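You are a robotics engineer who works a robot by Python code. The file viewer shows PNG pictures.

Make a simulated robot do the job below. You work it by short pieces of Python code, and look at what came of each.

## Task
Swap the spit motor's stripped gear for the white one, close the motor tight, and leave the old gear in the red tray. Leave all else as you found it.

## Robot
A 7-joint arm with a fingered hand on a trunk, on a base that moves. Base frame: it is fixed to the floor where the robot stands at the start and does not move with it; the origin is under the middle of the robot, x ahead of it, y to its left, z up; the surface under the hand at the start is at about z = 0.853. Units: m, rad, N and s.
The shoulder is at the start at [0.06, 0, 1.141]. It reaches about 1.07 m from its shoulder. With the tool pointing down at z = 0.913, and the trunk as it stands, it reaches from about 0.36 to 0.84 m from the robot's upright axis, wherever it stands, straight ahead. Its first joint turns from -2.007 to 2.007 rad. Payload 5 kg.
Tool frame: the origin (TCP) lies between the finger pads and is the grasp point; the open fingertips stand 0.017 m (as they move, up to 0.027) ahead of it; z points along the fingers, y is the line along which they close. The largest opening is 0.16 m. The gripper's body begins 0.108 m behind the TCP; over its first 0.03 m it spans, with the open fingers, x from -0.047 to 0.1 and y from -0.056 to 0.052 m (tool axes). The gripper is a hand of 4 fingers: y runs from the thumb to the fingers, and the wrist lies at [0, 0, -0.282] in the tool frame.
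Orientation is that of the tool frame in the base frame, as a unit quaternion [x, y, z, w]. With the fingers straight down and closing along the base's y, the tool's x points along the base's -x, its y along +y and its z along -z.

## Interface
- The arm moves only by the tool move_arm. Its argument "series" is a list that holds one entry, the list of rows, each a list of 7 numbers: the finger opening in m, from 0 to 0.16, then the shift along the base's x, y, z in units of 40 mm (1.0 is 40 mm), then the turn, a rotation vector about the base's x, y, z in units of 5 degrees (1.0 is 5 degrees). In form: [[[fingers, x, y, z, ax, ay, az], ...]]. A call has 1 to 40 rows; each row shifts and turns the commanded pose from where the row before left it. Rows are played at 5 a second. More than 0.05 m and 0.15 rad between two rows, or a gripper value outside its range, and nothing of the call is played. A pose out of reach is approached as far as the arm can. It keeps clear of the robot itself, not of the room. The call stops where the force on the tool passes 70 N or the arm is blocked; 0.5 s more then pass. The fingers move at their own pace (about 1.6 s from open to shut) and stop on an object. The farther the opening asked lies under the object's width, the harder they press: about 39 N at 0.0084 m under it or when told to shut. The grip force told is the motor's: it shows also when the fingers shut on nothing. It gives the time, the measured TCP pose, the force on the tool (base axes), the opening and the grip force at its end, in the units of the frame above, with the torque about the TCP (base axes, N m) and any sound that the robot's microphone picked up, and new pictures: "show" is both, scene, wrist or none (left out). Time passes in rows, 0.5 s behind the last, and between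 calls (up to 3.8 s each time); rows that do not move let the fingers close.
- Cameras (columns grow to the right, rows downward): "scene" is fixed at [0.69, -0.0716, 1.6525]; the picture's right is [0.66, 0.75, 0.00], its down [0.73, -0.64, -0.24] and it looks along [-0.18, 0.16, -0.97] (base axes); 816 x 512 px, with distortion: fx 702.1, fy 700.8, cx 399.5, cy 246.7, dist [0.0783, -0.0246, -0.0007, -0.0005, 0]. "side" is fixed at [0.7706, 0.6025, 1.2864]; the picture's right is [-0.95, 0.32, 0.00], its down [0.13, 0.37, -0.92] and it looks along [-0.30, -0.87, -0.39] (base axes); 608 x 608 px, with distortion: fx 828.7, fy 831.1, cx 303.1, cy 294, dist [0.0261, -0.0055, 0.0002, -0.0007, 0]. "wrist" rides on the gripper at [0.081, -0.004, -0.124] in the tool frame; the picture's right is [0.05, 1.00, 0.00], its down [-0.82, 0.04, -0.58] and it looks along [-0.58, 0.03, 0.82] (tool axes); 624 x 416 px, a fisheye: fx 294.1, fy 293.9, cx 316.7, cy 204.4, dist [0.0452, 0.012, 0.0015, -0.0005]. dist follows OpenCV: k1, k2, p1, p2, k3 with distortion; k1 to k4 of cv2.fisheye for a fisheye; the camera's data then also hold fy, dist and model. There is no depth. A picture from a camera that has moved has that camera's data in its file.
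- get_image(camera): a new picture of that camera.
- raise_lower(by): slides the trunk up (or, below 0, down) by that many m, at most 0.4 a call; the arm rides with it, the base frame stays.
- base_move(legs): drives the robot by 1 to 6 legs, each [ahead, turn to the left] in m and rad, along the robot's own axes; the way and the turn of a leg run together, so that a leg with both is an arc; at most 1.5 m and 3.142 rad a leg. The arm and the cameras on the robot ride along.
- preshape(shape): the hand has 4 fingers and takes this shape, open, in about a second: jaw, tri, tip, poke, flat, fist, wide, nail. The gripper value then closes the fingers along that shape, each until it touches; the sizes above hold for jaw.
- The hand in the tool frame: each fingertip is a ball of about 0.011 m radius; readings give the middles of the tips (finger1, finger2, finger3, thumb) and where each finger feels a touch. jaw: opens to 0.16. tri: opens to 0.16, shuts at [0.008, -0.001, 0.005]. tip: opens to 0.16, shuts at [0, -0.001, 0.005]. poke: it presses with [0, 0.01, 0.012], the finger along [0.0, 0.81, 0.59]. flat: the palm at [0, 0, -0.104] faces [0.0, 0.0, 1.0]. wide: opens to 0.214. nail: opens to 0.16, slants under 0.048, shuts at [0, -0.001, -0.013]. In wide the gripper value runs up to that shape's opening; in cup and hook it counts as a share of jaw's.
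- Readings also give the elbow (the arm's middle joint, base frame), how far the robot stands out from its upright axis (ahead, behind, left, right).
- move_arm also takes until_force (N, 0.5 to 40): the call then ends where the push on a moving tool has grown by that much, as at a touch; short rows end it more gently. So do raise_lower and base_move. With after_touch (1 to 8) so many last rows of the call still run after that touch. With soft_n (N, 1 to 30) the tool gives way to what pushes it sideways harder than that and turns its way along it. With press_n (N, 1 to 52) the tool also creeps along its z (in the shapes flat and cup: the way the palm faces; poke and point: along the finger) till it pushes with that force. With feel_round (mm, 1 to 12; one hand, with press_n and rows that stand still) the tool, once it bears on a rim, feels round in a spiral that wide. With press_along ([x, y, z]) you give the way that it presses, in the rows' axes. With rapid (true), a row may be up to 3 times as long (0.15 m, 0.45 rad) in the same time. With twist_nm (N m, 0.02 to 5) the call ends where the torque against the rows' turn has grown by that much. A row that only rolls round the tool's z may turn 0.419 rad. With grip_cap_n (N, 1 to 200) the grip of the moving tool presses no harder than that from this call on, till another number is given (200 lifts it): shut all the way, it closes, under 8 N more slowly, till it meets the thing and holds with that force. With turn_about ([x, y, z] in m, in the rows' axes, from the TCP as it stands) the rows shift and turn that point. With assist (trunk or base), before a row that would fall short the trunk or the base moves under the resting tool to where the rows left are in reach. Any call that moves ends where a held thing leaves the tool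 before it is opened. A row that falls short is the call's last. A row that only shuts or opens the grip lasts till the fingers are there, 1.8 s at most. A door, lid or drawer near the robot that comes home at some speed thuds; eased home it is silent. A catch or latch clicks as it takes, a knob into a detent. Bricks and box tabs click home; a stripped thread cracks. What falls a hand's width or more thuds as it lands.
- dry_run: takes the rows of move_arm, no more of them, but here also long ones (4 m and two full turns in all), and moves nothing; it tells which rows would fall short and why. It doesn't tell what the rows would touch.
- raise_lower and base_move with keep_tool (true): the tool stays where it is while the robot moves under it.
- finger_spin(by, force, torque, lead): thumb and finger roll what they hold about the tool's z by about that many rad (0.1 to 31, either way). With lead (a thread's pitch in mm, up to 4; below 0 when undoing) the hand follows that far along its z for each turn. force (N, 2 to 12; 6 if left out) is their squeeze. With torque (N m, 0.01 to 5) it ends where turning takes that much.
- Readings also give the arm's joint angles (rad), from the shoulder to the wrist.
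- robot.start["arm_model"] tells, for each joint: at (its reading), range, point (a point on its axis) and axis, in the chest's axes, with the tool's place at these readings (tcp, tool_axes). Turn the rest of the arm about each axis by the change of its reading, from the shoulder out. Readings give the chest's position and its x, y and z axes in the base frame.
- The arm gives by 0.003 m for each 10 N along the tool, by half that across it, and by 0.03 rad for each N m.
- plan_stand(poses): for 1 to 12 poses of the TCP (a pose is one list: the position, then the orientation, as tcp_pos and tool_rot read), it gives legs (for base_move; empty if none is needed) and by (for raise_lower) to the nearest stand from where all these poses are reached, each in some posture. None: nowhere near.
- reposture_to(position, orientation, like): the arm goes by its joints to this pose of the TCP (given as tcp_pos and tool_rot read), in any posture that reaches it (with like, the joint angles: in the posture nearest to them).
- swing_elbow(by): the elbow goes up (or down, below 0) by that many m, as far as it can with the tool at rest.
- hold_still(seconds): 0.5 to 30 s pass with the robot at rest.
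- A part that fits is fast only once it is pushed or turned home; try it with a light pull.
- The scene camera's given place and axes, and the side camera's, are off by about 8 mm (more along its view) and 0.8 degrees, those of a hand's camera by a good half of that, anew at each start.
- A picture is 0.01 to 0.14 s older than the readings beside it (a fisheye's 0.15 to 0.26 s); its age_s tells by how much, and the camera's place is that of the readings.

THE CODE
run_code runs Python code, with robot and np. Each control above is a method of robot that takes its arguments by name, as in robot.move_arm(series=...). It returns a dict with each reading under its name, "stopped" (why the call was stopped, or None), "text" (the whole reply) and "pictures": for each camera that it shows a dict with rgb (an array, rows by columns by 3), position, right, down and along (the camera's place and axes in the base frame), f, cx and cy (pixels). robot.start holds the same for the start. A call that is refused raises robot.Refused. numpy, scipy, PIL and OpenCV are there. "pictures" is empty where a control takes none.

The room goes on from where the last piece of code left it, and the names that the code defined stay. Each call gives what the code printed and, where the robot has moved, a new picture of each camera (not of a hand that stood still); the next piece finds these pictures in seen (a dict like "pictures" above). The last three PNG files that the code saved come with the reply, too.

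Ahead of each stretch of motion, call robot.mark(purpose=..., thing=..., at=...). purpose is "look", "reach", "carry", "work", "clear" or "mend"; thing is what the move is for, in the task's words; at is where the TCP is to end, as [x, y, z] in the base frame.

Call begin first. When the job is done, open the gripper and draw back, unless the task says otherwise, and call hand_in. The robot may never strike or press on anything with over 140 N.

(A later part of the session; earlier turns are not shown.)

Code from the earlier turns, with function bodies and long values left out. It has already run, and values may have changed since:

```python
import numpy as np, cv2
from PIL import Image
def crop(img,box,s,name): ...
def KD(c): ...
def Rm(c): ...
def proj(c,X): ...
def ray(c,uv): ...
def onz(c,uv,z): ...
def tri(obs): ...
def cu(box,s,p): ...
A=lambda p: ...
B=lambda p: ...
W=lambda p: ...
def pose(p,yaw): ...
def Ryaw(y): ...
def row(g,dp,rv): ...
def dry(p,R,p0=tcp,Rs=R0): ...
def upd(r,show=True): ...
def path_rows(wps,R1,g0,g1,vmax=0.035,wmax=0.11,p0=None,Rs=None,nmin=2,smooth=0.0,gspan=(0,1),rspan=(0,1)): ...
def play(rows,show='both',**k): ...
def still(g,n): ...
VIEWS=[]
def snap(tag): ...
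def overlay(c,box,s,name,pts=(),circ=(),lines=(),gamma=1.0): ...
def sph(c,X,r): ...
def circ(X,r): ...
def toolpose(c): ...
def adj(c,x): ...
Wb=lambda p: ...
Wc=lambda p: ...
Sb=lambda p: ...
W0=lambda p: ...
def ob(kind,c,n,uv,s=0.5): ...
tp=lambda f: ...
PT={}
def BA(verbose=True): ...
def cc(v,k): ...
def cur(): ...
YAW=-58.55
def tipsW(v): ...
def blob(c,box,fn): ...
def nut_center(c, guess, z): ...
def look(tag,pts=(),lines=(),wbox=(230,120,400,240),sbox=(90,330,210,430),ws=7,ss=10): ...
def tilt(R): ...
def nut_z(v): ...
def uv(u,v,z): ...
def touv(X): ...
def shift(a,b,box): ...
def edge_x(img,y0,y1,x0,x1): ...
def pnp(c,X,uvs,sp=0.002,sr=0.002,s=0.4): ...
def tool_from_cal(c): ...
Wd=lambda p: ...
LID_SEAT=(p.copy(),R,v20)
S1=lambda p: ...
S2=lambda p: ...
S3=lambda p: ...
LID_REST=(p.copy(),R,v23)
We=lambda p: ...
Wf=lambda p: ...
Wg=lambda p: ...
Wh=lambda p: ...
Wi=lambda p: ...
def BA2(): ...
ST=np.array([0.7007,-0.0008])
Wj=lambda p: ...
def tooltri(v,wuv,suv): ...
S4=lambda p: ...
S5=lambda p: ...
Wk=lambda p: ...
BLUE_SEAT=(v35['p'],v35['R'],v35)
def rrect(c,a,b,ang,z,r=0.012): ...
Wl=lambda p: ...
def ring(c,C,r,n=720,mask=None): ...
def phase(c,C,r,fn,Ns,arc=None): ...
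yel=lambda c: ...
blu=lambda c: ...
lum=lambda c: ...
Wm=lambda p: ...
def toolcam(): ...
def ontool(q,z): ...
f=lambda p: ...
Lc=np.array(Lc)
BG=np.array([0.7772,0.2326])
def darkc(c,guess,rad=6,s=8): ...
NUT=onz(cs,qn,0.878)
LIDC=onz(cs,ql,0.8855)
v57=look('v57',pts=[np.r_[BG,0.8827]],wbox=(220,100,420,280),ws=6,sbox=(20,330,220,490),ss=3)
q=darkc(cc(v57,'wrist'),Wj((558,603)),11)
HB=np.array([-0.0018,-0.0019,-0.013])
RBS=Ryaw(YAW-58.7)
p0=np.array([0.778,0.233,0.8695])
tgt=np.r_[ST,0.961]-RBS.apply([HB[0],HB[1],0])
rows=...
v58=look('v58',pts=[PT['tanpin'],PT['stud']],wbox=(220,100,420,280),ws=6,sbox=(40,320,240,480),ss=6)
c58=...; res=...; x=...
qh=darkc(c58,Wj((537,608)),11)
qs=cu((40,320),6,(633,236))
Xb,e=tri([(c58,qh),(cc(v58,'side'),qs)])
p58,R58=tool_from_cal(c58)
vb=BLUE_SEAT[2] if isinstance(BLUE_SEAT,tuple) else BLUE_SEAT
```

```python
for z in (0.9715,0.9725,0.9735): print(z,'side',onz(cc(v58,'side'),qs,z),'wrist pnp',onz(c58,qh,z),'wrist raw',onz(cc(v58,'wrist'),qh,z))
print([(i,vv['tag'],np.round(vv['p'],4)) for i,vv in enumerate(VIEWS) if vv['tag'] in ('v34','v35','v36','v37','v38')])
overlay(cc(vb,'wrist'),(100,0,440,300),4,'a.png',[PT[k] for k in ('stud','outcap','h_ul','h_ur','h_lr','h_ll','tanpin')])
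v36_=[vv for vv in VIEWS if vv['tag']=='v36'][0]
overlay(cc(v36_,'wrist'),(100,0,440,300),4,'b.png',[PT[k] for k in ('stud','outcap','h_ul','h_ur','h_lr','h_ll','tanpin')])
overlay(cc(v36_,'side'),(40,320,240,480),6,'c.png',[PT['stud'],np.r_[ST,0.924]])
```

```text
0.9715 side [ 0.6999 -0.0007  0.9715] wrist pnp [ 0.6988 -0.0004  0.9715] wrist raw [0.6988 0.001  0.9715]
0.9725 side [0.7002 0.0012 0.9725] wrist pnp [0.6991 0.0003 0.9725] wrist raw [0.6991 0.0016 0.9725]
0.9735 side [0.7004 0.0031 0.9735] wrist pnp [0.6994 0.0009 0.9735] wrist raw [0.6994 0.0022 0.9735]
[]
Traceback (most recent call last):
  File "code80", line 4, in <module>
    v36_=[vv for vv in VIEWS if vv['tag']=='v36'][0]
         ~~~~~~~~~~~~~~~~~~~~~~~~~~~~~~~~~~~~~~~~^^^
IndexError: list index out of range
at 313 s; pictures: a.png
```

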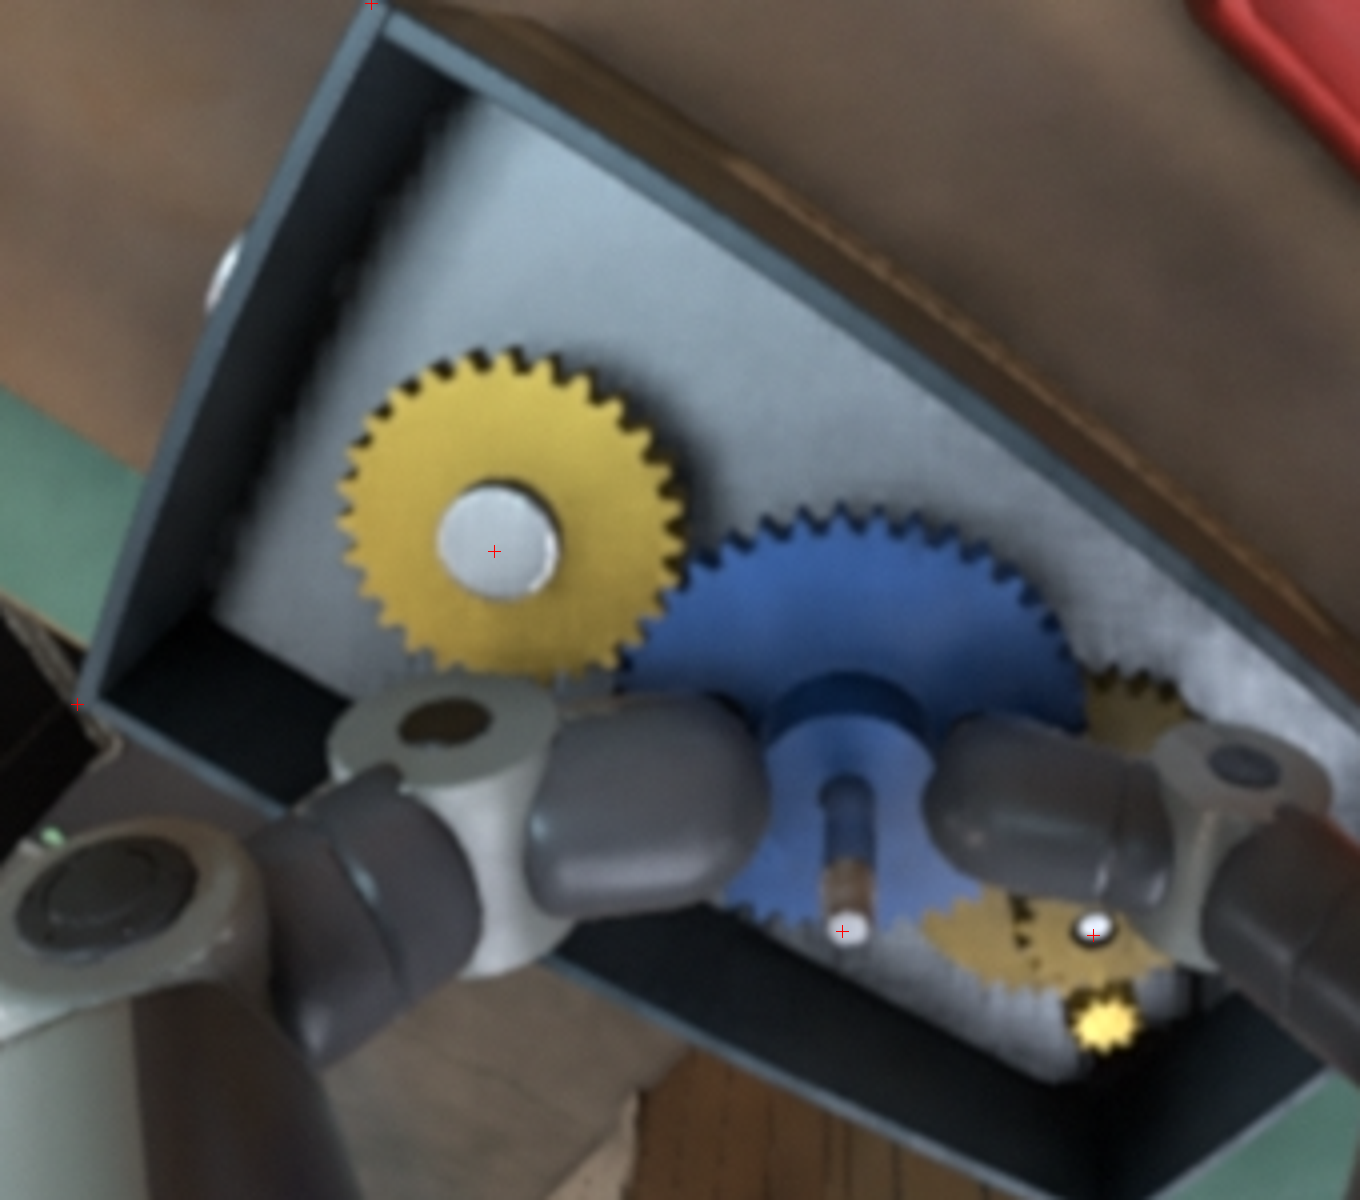

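```python
robot.mark(purpose='carry',thing='the blue gear that covers the stripped gear',at=[0.7035,0.0005,0.9115])
rows=[row(0,(0.00035,-0.00055,-0.002),(0,0,np.radians(0.85)))]*2+[row(0,(0,0,-0.0015),(0,0,0))]*5+[row(0,(0,0,-0.003),(0,0,0))]*9+[row(0,(0,0,-0.0015),(0,0,0))]*8
print(sum(r_[3] for r_ in rows)*0.04)
r=play(rows,show='none',until_force=2.5)
print(r['stopped'])
v59=look('v59',pts=[PT['stud'],np.r_[ST,0.924]],wbox=(220,100,420,280),ws=6,sbox=(40,320,240,480),ss=6)
```

```text
-0.050499999999999996
time: 318.6
tcp_pos: [0.7036, 0.0002, 0.9122]
tool_rot: [0.845, 0.535, 0.0, 0.003]
ft_force: [-1.1, -0.4, 0.2]
moment: [-0.06, -0.05, -0.03]
grip_width: 0.0177
grasp_force: 5.0
shape: nail
fingertips: [[0.0305, 0.0995, 0.0028], [-0.0002, 0.0166, -0.0132], [-0.0298, 0.1087, -0.0009], [0.0004, -0.0225, -0.0138]]
touch: [-, [0.0, 0.0091, -0.012], [-0.0261, 0.0872, -0.0129], [0.0004, -0.0112, -0.0142]]
joint angles: [-0.103, 0.784, -0.157, 1.407, -0.175, 1.124, 0.054]
elbow: [0.3603, 0.0248, 1.3888]
joints allow a turn about the tool's z of: [4.363, -3.491]
trunk travel left (down, up): [-0.75, 0.24]
robot x, y, heading: [0.0027, 0.0005, 0.001]
stands out: [0.824, 0.302, 0.345, 0.345]
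chest position: [-0.0006, -0.0, 1.141]
chest axes: [[1.0, 0.0, 0.0], [0.0, 1.0, 0.0], [0.0, 0.0, 1.0]]
stopped in row 24: the force on the tool changed by as much as was asked; the commanded pose now lies on the row's line, as far along as the tool got
stopped in row 24: the force on the tool changed by as much as was asked; the commanded pose now lies on the row's line, as far along as the tool got
v59 [ 0.7037 -0.0011  0.9123] [ 0.8451  0.5345 -0.0012  0.002 ]
at 319 s; pictures: scene, wrist, side, a.png, b.png
```

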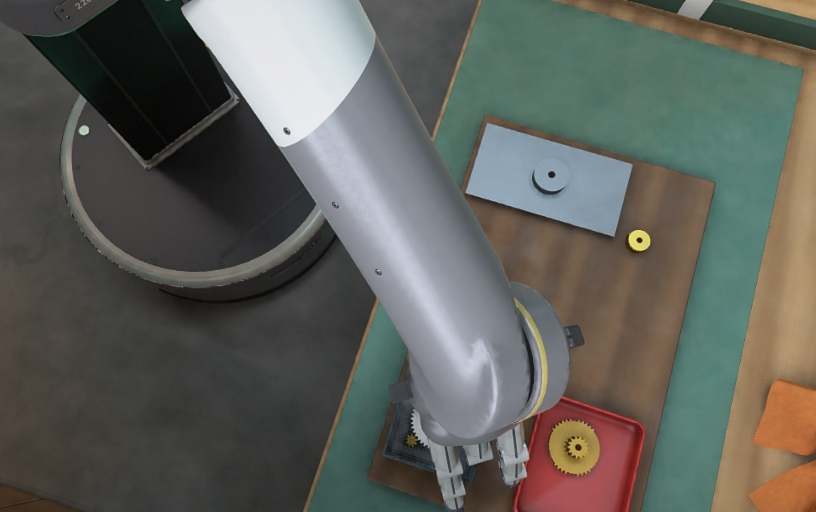

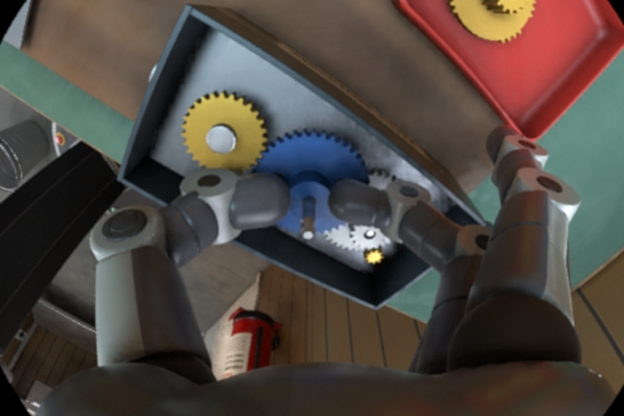

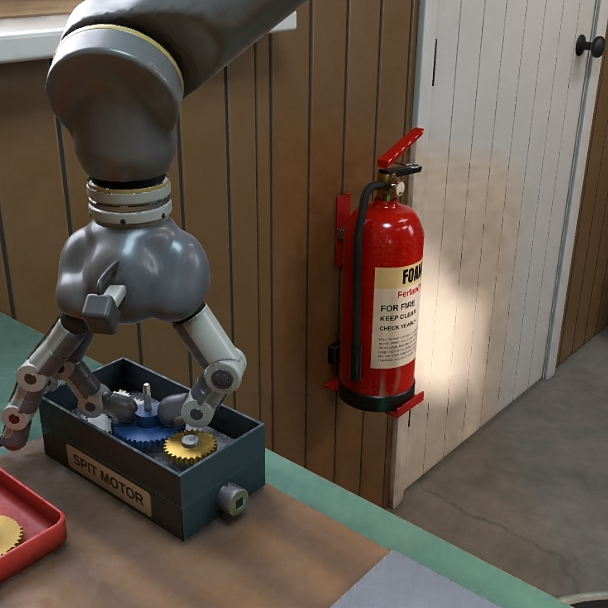

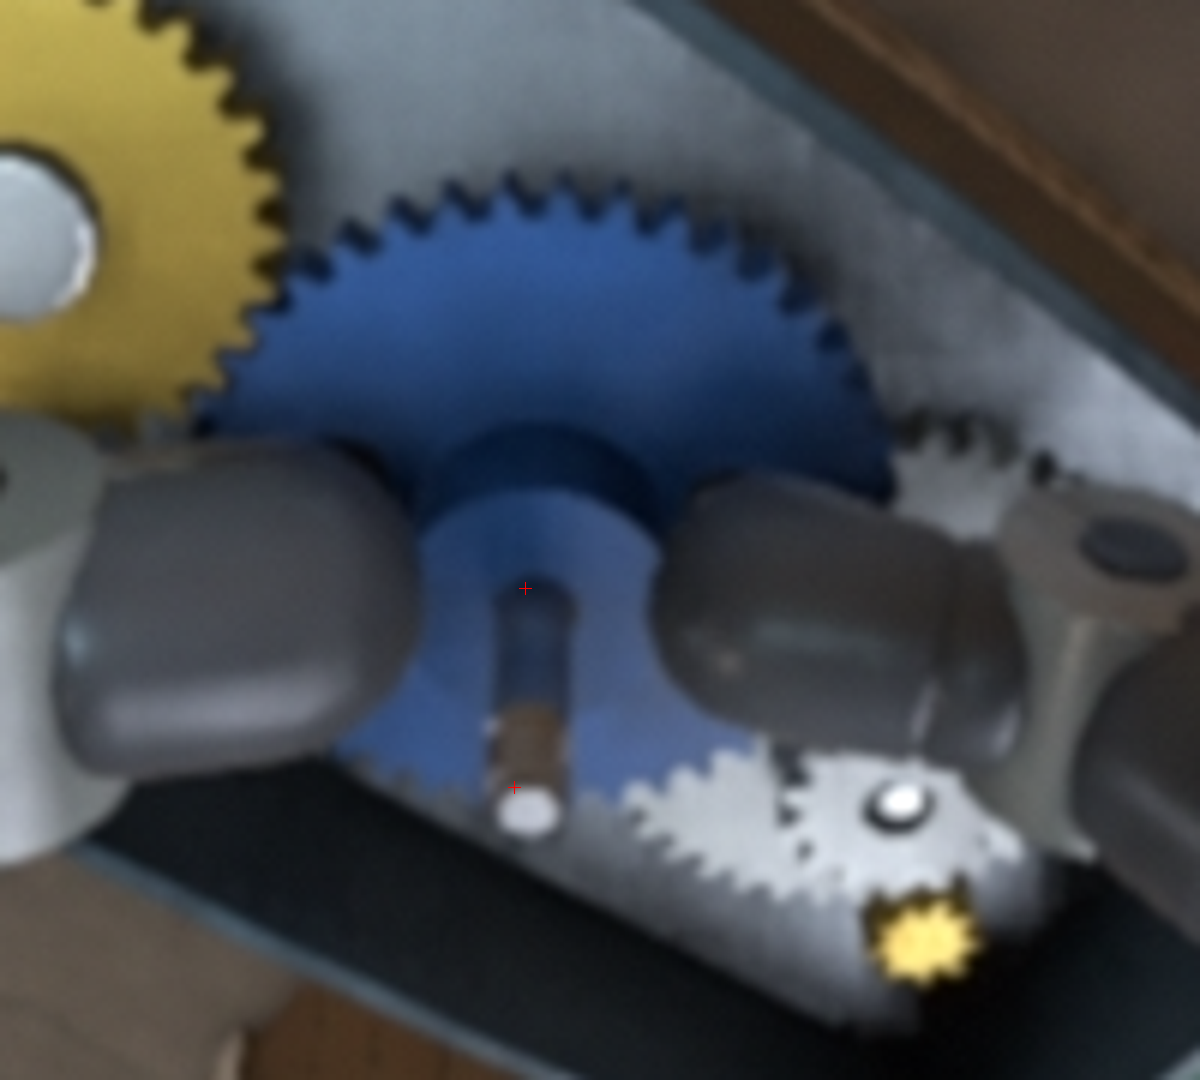

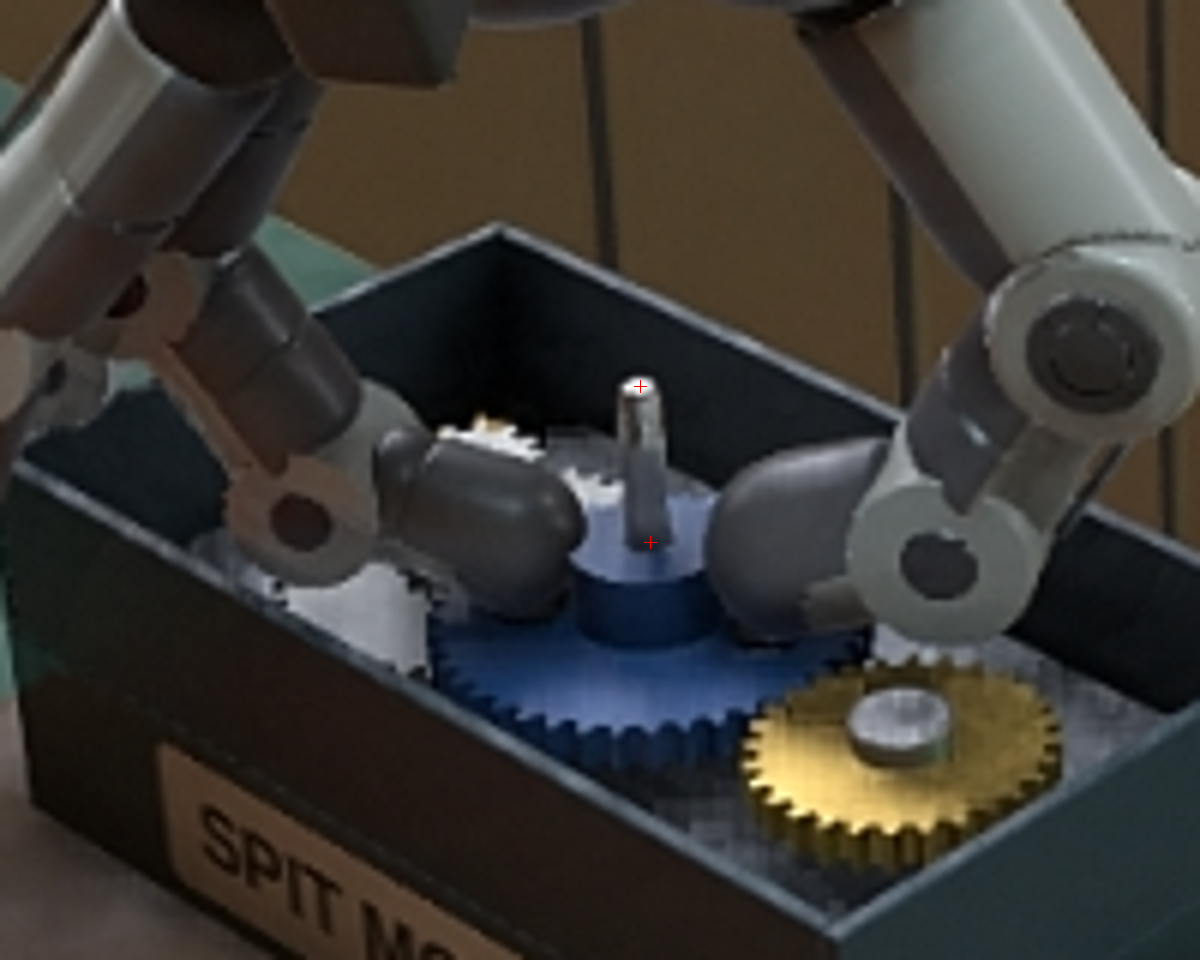

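```python
LIDP=np.array([0.6017,0.2462]); RL=Ryaw(YAW+90)
p0=np.array([0.7036,0.0,0.912])
robot.mark(purpose='clear',thing='the blue gear that covers the stripped gear',at=[0.7036,0.0,0.958])
r=play([row(0.031,(0,0,0.0005),(0,0,0)),row(0.031,(0,0,0.001),(0,0,0)),row(0.031,(0,0,0.004),(0,0,0)),row(0.031,(0,0,0.012),(0,0,0)),row(0.031,(0,0,0.015),(0,0,0)),row(0.031,(0,0,0.0135),(0,0,0))],show='none')
v60=snap('v60')
p0=p0+[0,0,0.046]
tgt=np.r_[LIDP+RL.apply([0,0.001,0])[:2],0.90]
robot.mark(purpose='reach',thing="the spit motor's lid",at=[float(tgt[0]),float(tgt[1]),0.872])
rows=path_rows([[p0[0]-0.003,p0[1]+0.01,0.975],[0.625,0.19,0.975],[tgt[0],tgt[1],0.93],tgt],RL,0.031,0.047,vmax=0.03,wmax=0.135,p0=p0,smooth=0.03,rspan=(0.04,0.9),gspan=(0.2,0.6))
print(len(rows),np.abs(np.array(rows)[:,6]).max()*5)
r=play(rows+still(0.047,1),show='none')
v61=look('v61',pts=[np.r_[LIDP,0.8855]],wbox=(220,80,420,260),ws=6,sbox=(20,330,300,560),ss=4)
```

```text
time: 321.1
tcp_pos: [0.7051, 0.0001, 0.9589]
tool_rot: [0.844, 0.536, -0.001, 0.0]
ft_force: [-0.2, -0.7, 0.1]
moment: [0.01, 0.01, 0.02]
grip_width: 0.0309
grasp_force: 0.0
shape: nail
fingertips: [[0.0302, 0.1222, -0.0118], [0.0, 0.026, -0.0121], [-0.0301, 0.1199, -0.0108], [0.0004, -0.0283, -0.0137]]
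joint angles: [-0.108, 0.731, -0.166, 1.374, -0.215, 1.23, 0.023]
elbow: [0.3449, 0.0276, 1.4036]
joints allow a turn about the tool's z of: [4.363, -3.316]
trunk travel left (down, up): [-0.75, 0.24]
robot x, y, heading: [0.0027, 0.0005, 0.001]
stands out: [0.847, 0.302, 0.345, 0.345]
chest position: [-0.0004, -0.0, 1.141]
chest axes: [[1.0, 0.0, -0.0002], [0.0, 1.0, -0.0001], [0.0002, 0.0001, 1.0]]
29 7.710373718299096
time: 327.3
tcp_pos: [0.6018, 0.2451, 0.8999]
tool_rot: [-0.27, 0.963, -0.001, -0.002]
ft_force: [0.6, 0.0, 0.1]
moment: [-0.01, 0.0, -0.01]
grip_width: 0.0473
grasp_force: 0.1
shape: nail
fingertips: [[0.0302, 0.1222, -0.0118], [-0.0005, 0.0336, -0.0109], [-0.0301, 0.1199, -0.0108], [-0.0005, -0.0361, -0.0146]]
joint angles: [-0.141, 0.726, 0.396, 1.609, -0.618, 1.026, -1.721]
elbow: [0.3376, 0.0548, 1.406]
joints allow a turn about the tool's z of: [6.283, -1.396]
trunk travel left (down, up): [-0.75, 0.24]
robot x, y, heading: [0.0027, 0.0005, 0.001]
stands out: [0.666, 0.302, 0.382, 0.345]
chest position: [-0.0004, 0.0001, 1.141]
chest axes: [[1.0, 0.0, -0.0002], [0.0, 1.0, -0.0002], [0.0002, 0.0002, 1.0]]
v61 [0.602  0.2446 0.8986] [-0.2698  0.9629 -0.0024 -0.0016]
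at 327 s; pictures: scene, wrist, side, a.png, b.png
```

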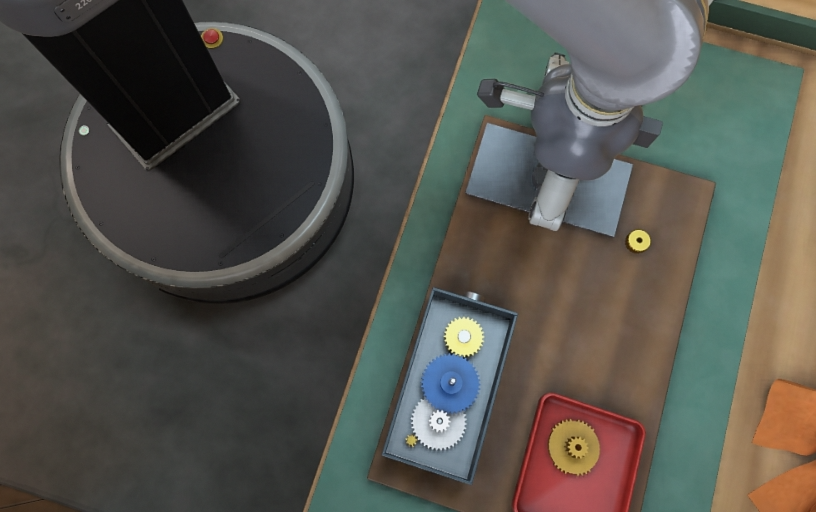

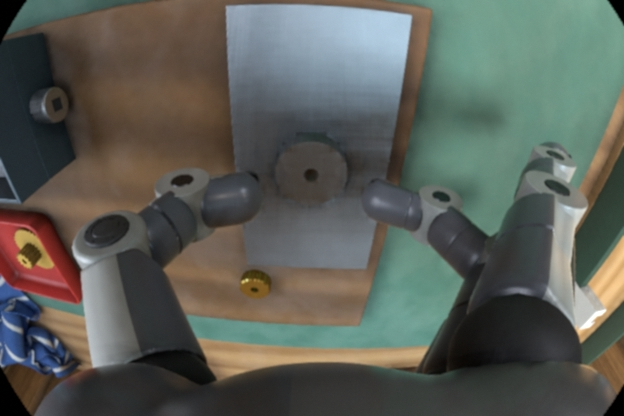

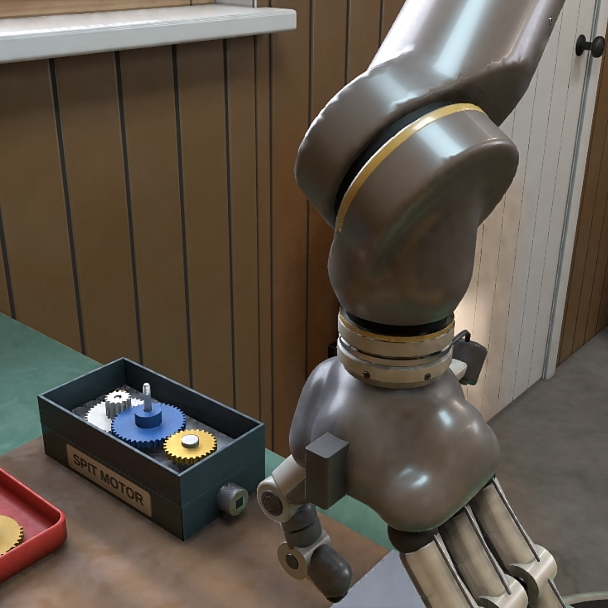

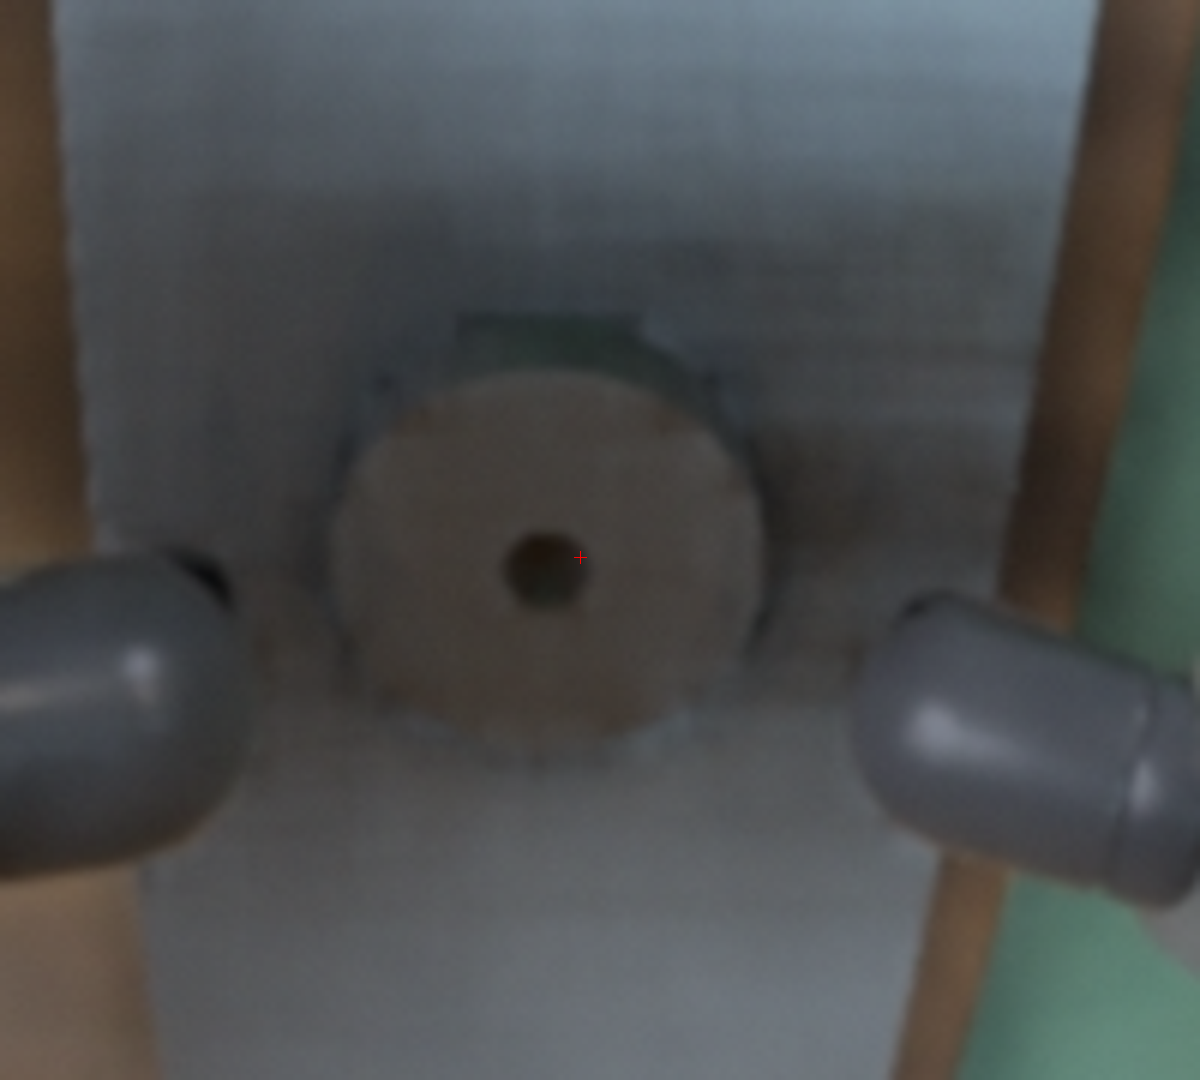

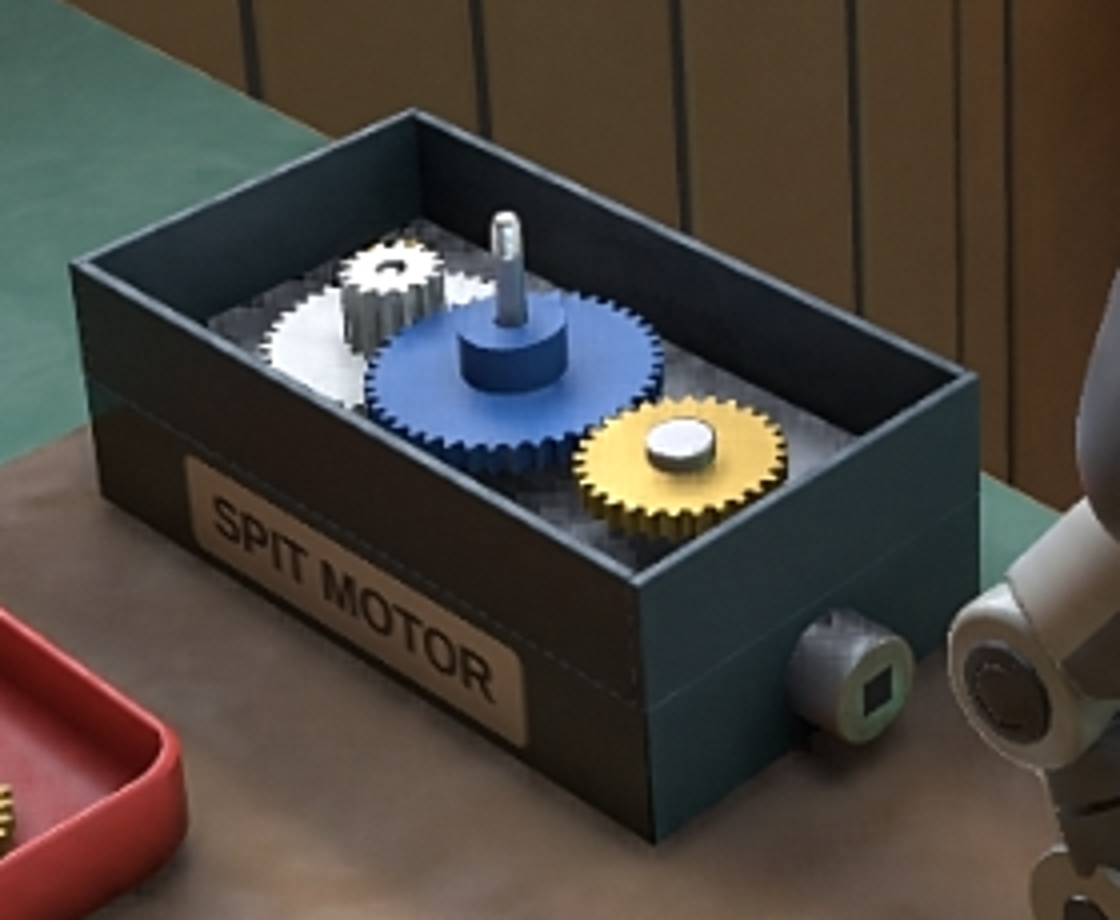

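```python
print([(i,vv['tag'],np.round(vv['p'],3).tolist()) for i,vv in enumerate(VIEWS)][15:40])
vl=LID_REST[2] if isinstance(LID_REST,tuple) and len(LID_REST)>2 else None
print(type(LID_REST),len(LID_REST))
q=darkc(cc(v61,'wrist'),cu((220,80),6,(547,570)),11); print(q,[ontool(q,z) for z in (0.0125,0.0135,0.0145)])
cand=[vv for vv in VIEWS[:40] if np.linalg.norm(vv['p'][:2]-[0.604,0.246])<0.02]
print([vv['tag'] for vv in cand])
a=np.hstack([cand[-1]['side']['rgb'][370:480,70:230],v61['side']['rgb'][370:480,70:230]])
Image.fromarray(a).resize((a.shape[1]*5,a.shape[0]*5),Image.BICUBIC).save('a.png')
a=np.hstack([cand[-1]['scene']['rgb'][280:490,380:520],v61['scene']['rgb'][280:490,380:520]])
Image.fromarray(a).resize((a.shape[1]*5,a.shape[0]*5),Image.BICUBIC).save('b.png')
vs=LID_SEAT[2] if isinstance(LID_SEAT,tuple) else LID_SEAT
overlay(cc(vs,'wrist'),(220,80,420,260),6,'c.png')
```

```text
[(15, 'set back', [0.702, -0.002, 0.921]), (16, 'over boss', [0.7, -0.001, 0.96]), (17, 'boss pinched', [0.701, -0.002, 0.947]), (18, 'boss pinched', [0.701, -0.001, 0.947]), (19, 'boss pinched 2', [0.7, -0.001, 0.947]), (20, 'nail open', [0.701, -0.001, 0.959]), (21, 'nails down', [0.701, -0.001, 0.927]), (22, 'boss nail pinch', [0.701, -0.001, 0.927]), (23, 'lid lifted', [0.701, -0.002, 0.973]), (24, 'lid over board', [0.604, 0.246, 0.885]), (25, 'lid down', [0.604, 0.246, 0.871]), (26, 'lid released', [0.603, 0.246, 0.916]), (27, 'over blue', [0.701, -0.001, 0.988]), (28, 'at blue', [0.702, -0.0, 0.931]), (29, 'blue pinched', [0.704, -0.001, 0.932]), (30, 'blue pinched 2', [0.701, -0.001, 0.932]), (31, 'blue soft', [0.702, 0.0, 0.934]), (32, 'blue firm', [0.702, -0.001, 0.931]), (33, 'blue up', [0.703, -0.001, 0.941]), (34, 'nail over blue', [0.704, -0.001, 0.956]), (35, 'nail near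 blue', [0.7, 0.0, 0.923]), (36, 'nail on blue', [0.702, -0.001, 0.911]), (37, 'nail pinch blue', [0.702, -0.001, 0.911]), (38, 'blue up', [0.701, 0.0, 0.932]), (39, 'blue over board', [0.779, 0.232, 0.884])]
<class 'tuple'> 3
[310.4532 174.6576] [array([-0.0018, -0.0016,  0.0125]), array([-0.0024, -0.0016,  0.0135]), array([-0.0029, -0.0016,  0.0145])]
['lid over board', 'lid down', 'lid released']
at 327 s; pictures: a.png, b.png, c.png
```

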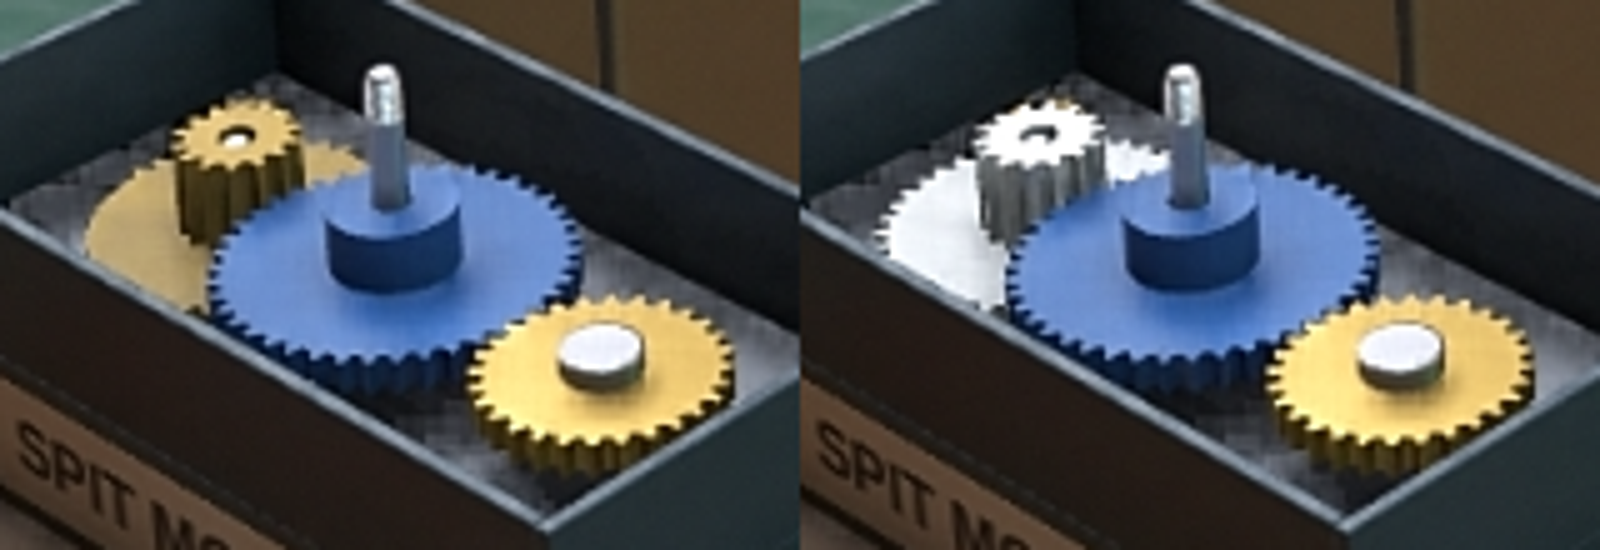

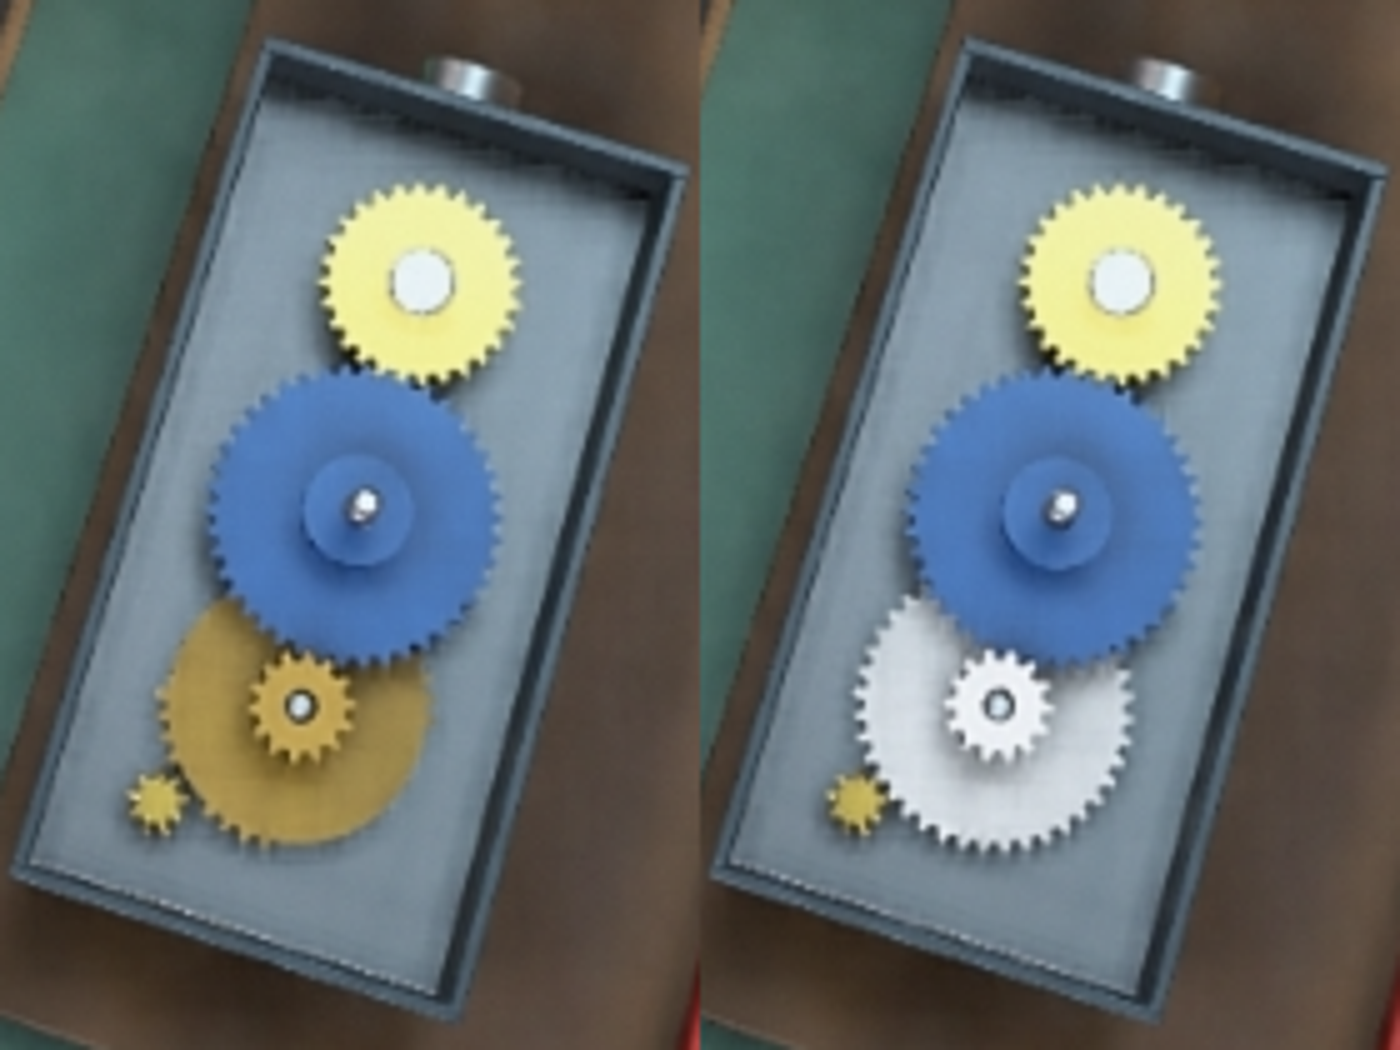

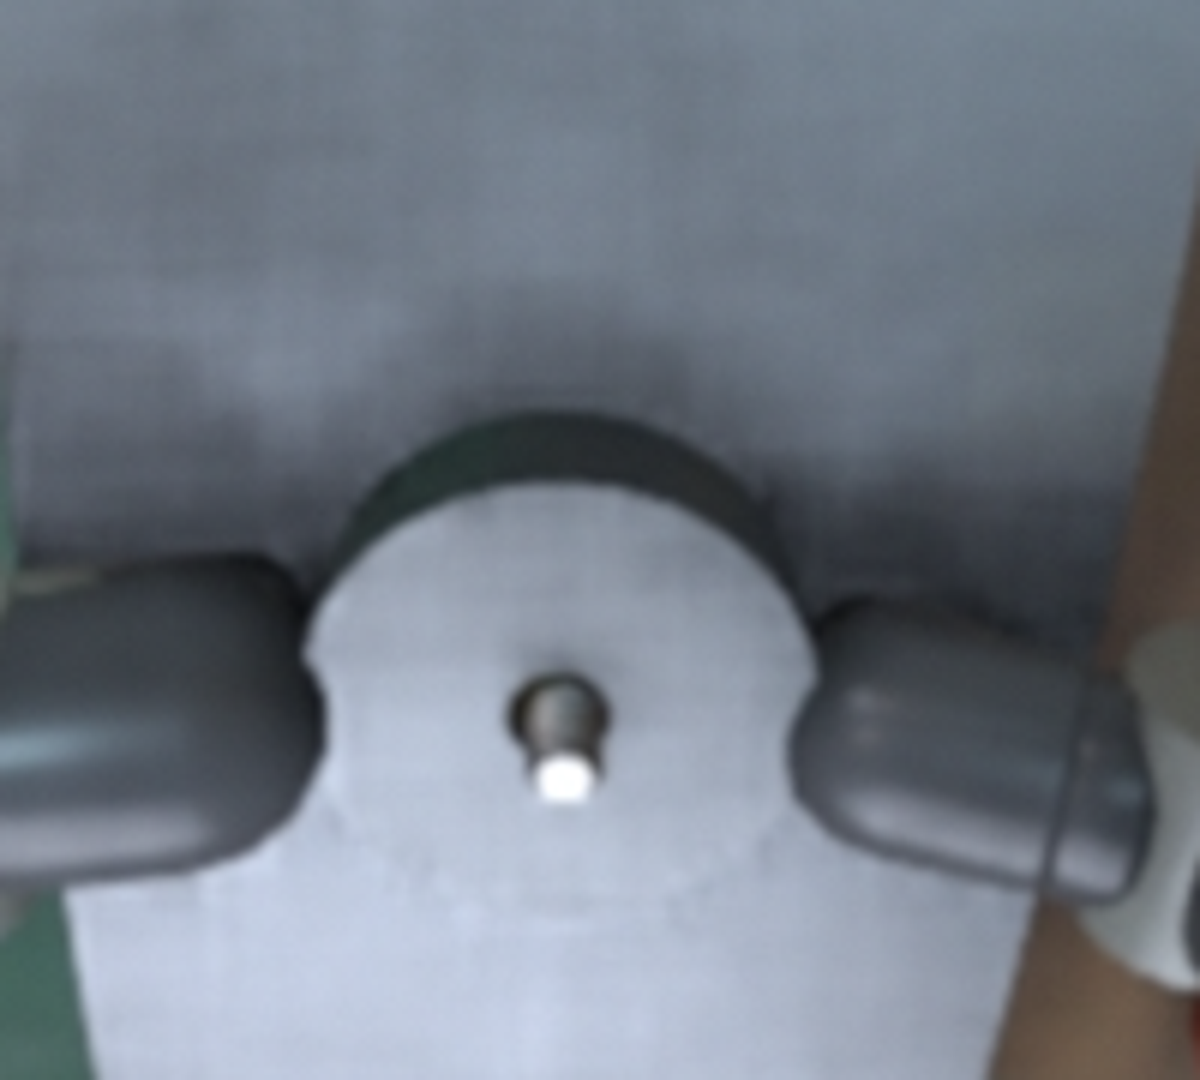

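```python
print(ontool(cu((220,80),6,(560,718)),-0.0135))
cw=cc(v61,'wrist')
print(proj(cw,Lc))
overlay(cw,(200,0,440,310),4,'a.png',list(Lc)+[LIDC,NUT],gamma=0.7)
```

```text
[-0.0006 -0.0001 -0.0135]
[[418.9744  11.3901]
 [370.4353 269.0392]
 [250.821  264.3934]
 [230.6668  -0.0395]]
at 327 s; pictures: a.png
```

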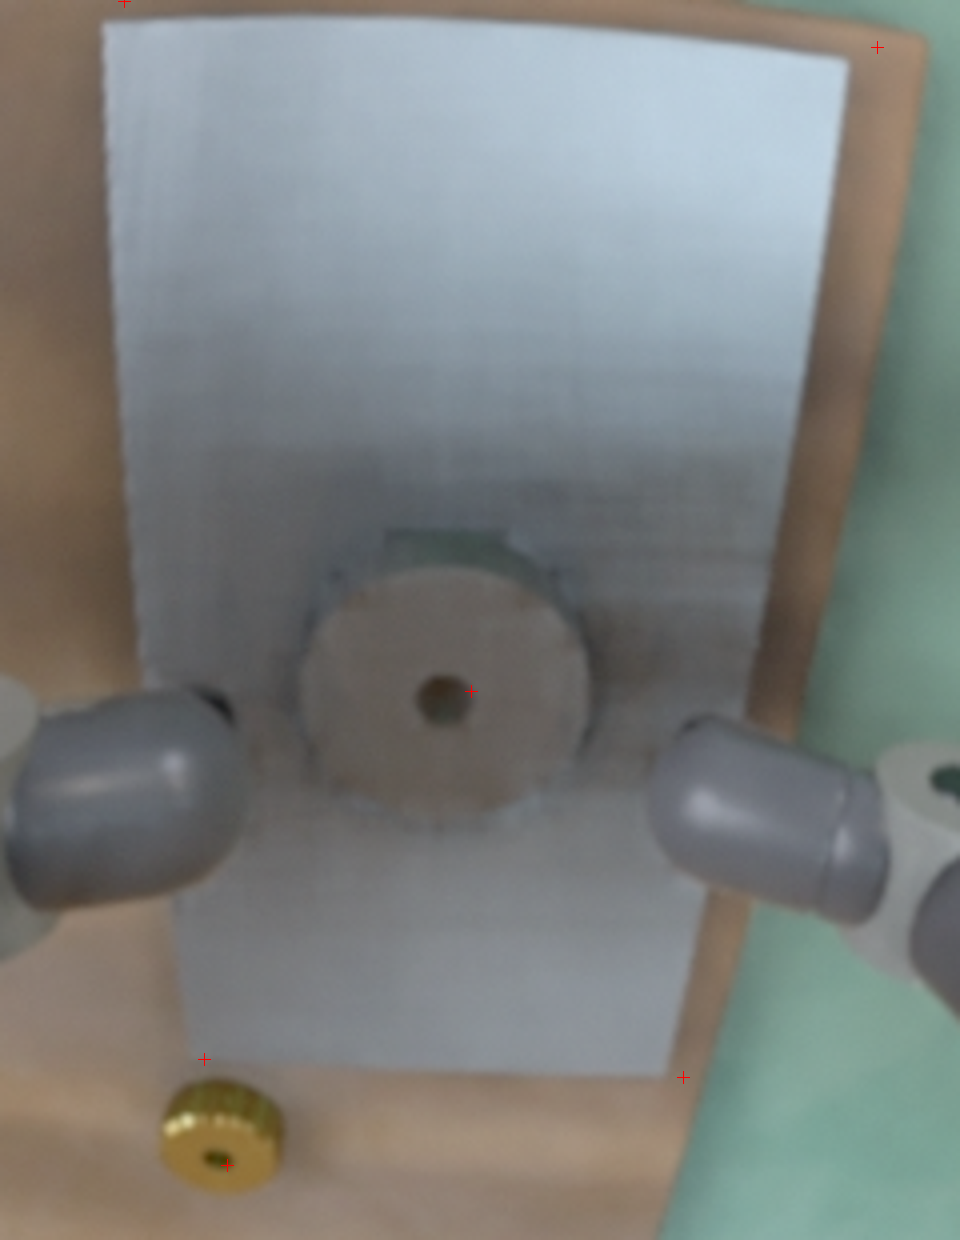

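```python
g=lambda p:cu((200,0),4,p)
c61,x,res=pnp(cw,list(Lc)+[np.r_[Lc.mean(0)[:2],0.8862]],[g((849,60)),g((668,1077)),g((192,1058)),g((104,23)),q],sp=0.003,sr=0.003); print(x,res)
p61,R61=tool_from_cal(c61); h=R61.inv().apply(np.r_[Lc.mean(0)[:2],0.8862]-p61); print(p61,tilt(R61),h)
d=R61.apply([h[0]-0.0,h[1]+0.0008,0]); print(d)
if np.linalg.norm(d)<0.004:
    rows=[row(0.047,(d[0]/2,d[1]/2,-0.004),(0,0,0))]*2+[row(0.047,(0,0,-0.004),(0,0,0))]*3+[row(0.047,(0,0,-0.002),(0,0,0))]*6
    r=play(rows,show='none',until_force=2.5); print(r['stopped'])
    v62=look('v62',wbox=(220,80,420,260),ws=6,sbox=(20,330,300,560),ss=2)
```

```text
[ 0.0033 -0.0011 -0.0027  0.0022  0.0015 -0.0005] [-0.2422  0.1396 -0.5817  0.2682  0.2899  0.2875 -0.0699 -0.28    0.5195
 -0.2727]
[0.5984 0.246  0.9004] [-0.2473  0.1927 89.7785] [-0.0026 -0.0013  0.0142]
[ 0.0025  0.0009 -0.    ]
time: 330.0
tcp_pos: [0.6036, 0.2482, 0.8731]
tool_rot: [-0.27, 0.963, -0.001, -0.001]
ft_force: [-0.8, 0.4, 1.2]
moment: [0.03, 0.02, 0.01]
grip_width: 0.0479
grasp_force: 0.1
shape: nail
fingertips: [[0.0302, 0.1222, -0.0118], [0.0001, 0.0339, -0.0119], [-0.0301, 0.1199, -0.0108], [-0.0005, -0.0361, -0.0146]]
touch: [-, [-0.0028, 0.0282, -0.0019], -, -]
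joint angles: [-0.152, 0.773, 0.386, 1.607, -0.623, 0.977, -1.691]
elbow: [0.3525, 0.0596, 1.3933]
joints allow a turn about the tool's z of: [6.283, -1.571]
trunk travel left (down, up): [-0.75, 0.24]
robot x, y, heading: [0.0027, 0.0005, 0.001]
stands out: [0.667, 0.302, 0.384, 0.345]
chest position: [-0.0006, -0.0, 1.141]
chest axes: [[1.0, 0.0, 0.0], [0.0, 1.0, -0.0001], [0.0, 0.0001, 1.0]]
stopped in row 11: the force on the tool changed by as much as was asked; the commanded pose now lies on the row's line, as far along as the tool got
stopped in row 11: the force on the tool changed by as much as was asked; the commanded pose now lies on the row's line, as far along as the tool got
v62 [0.6017 0.2463 0.8723] [-0.2696  0.963  -0.0015 -0.0014]
at 330 s; pictures: scene, wrist, side, a.png, b.png
```

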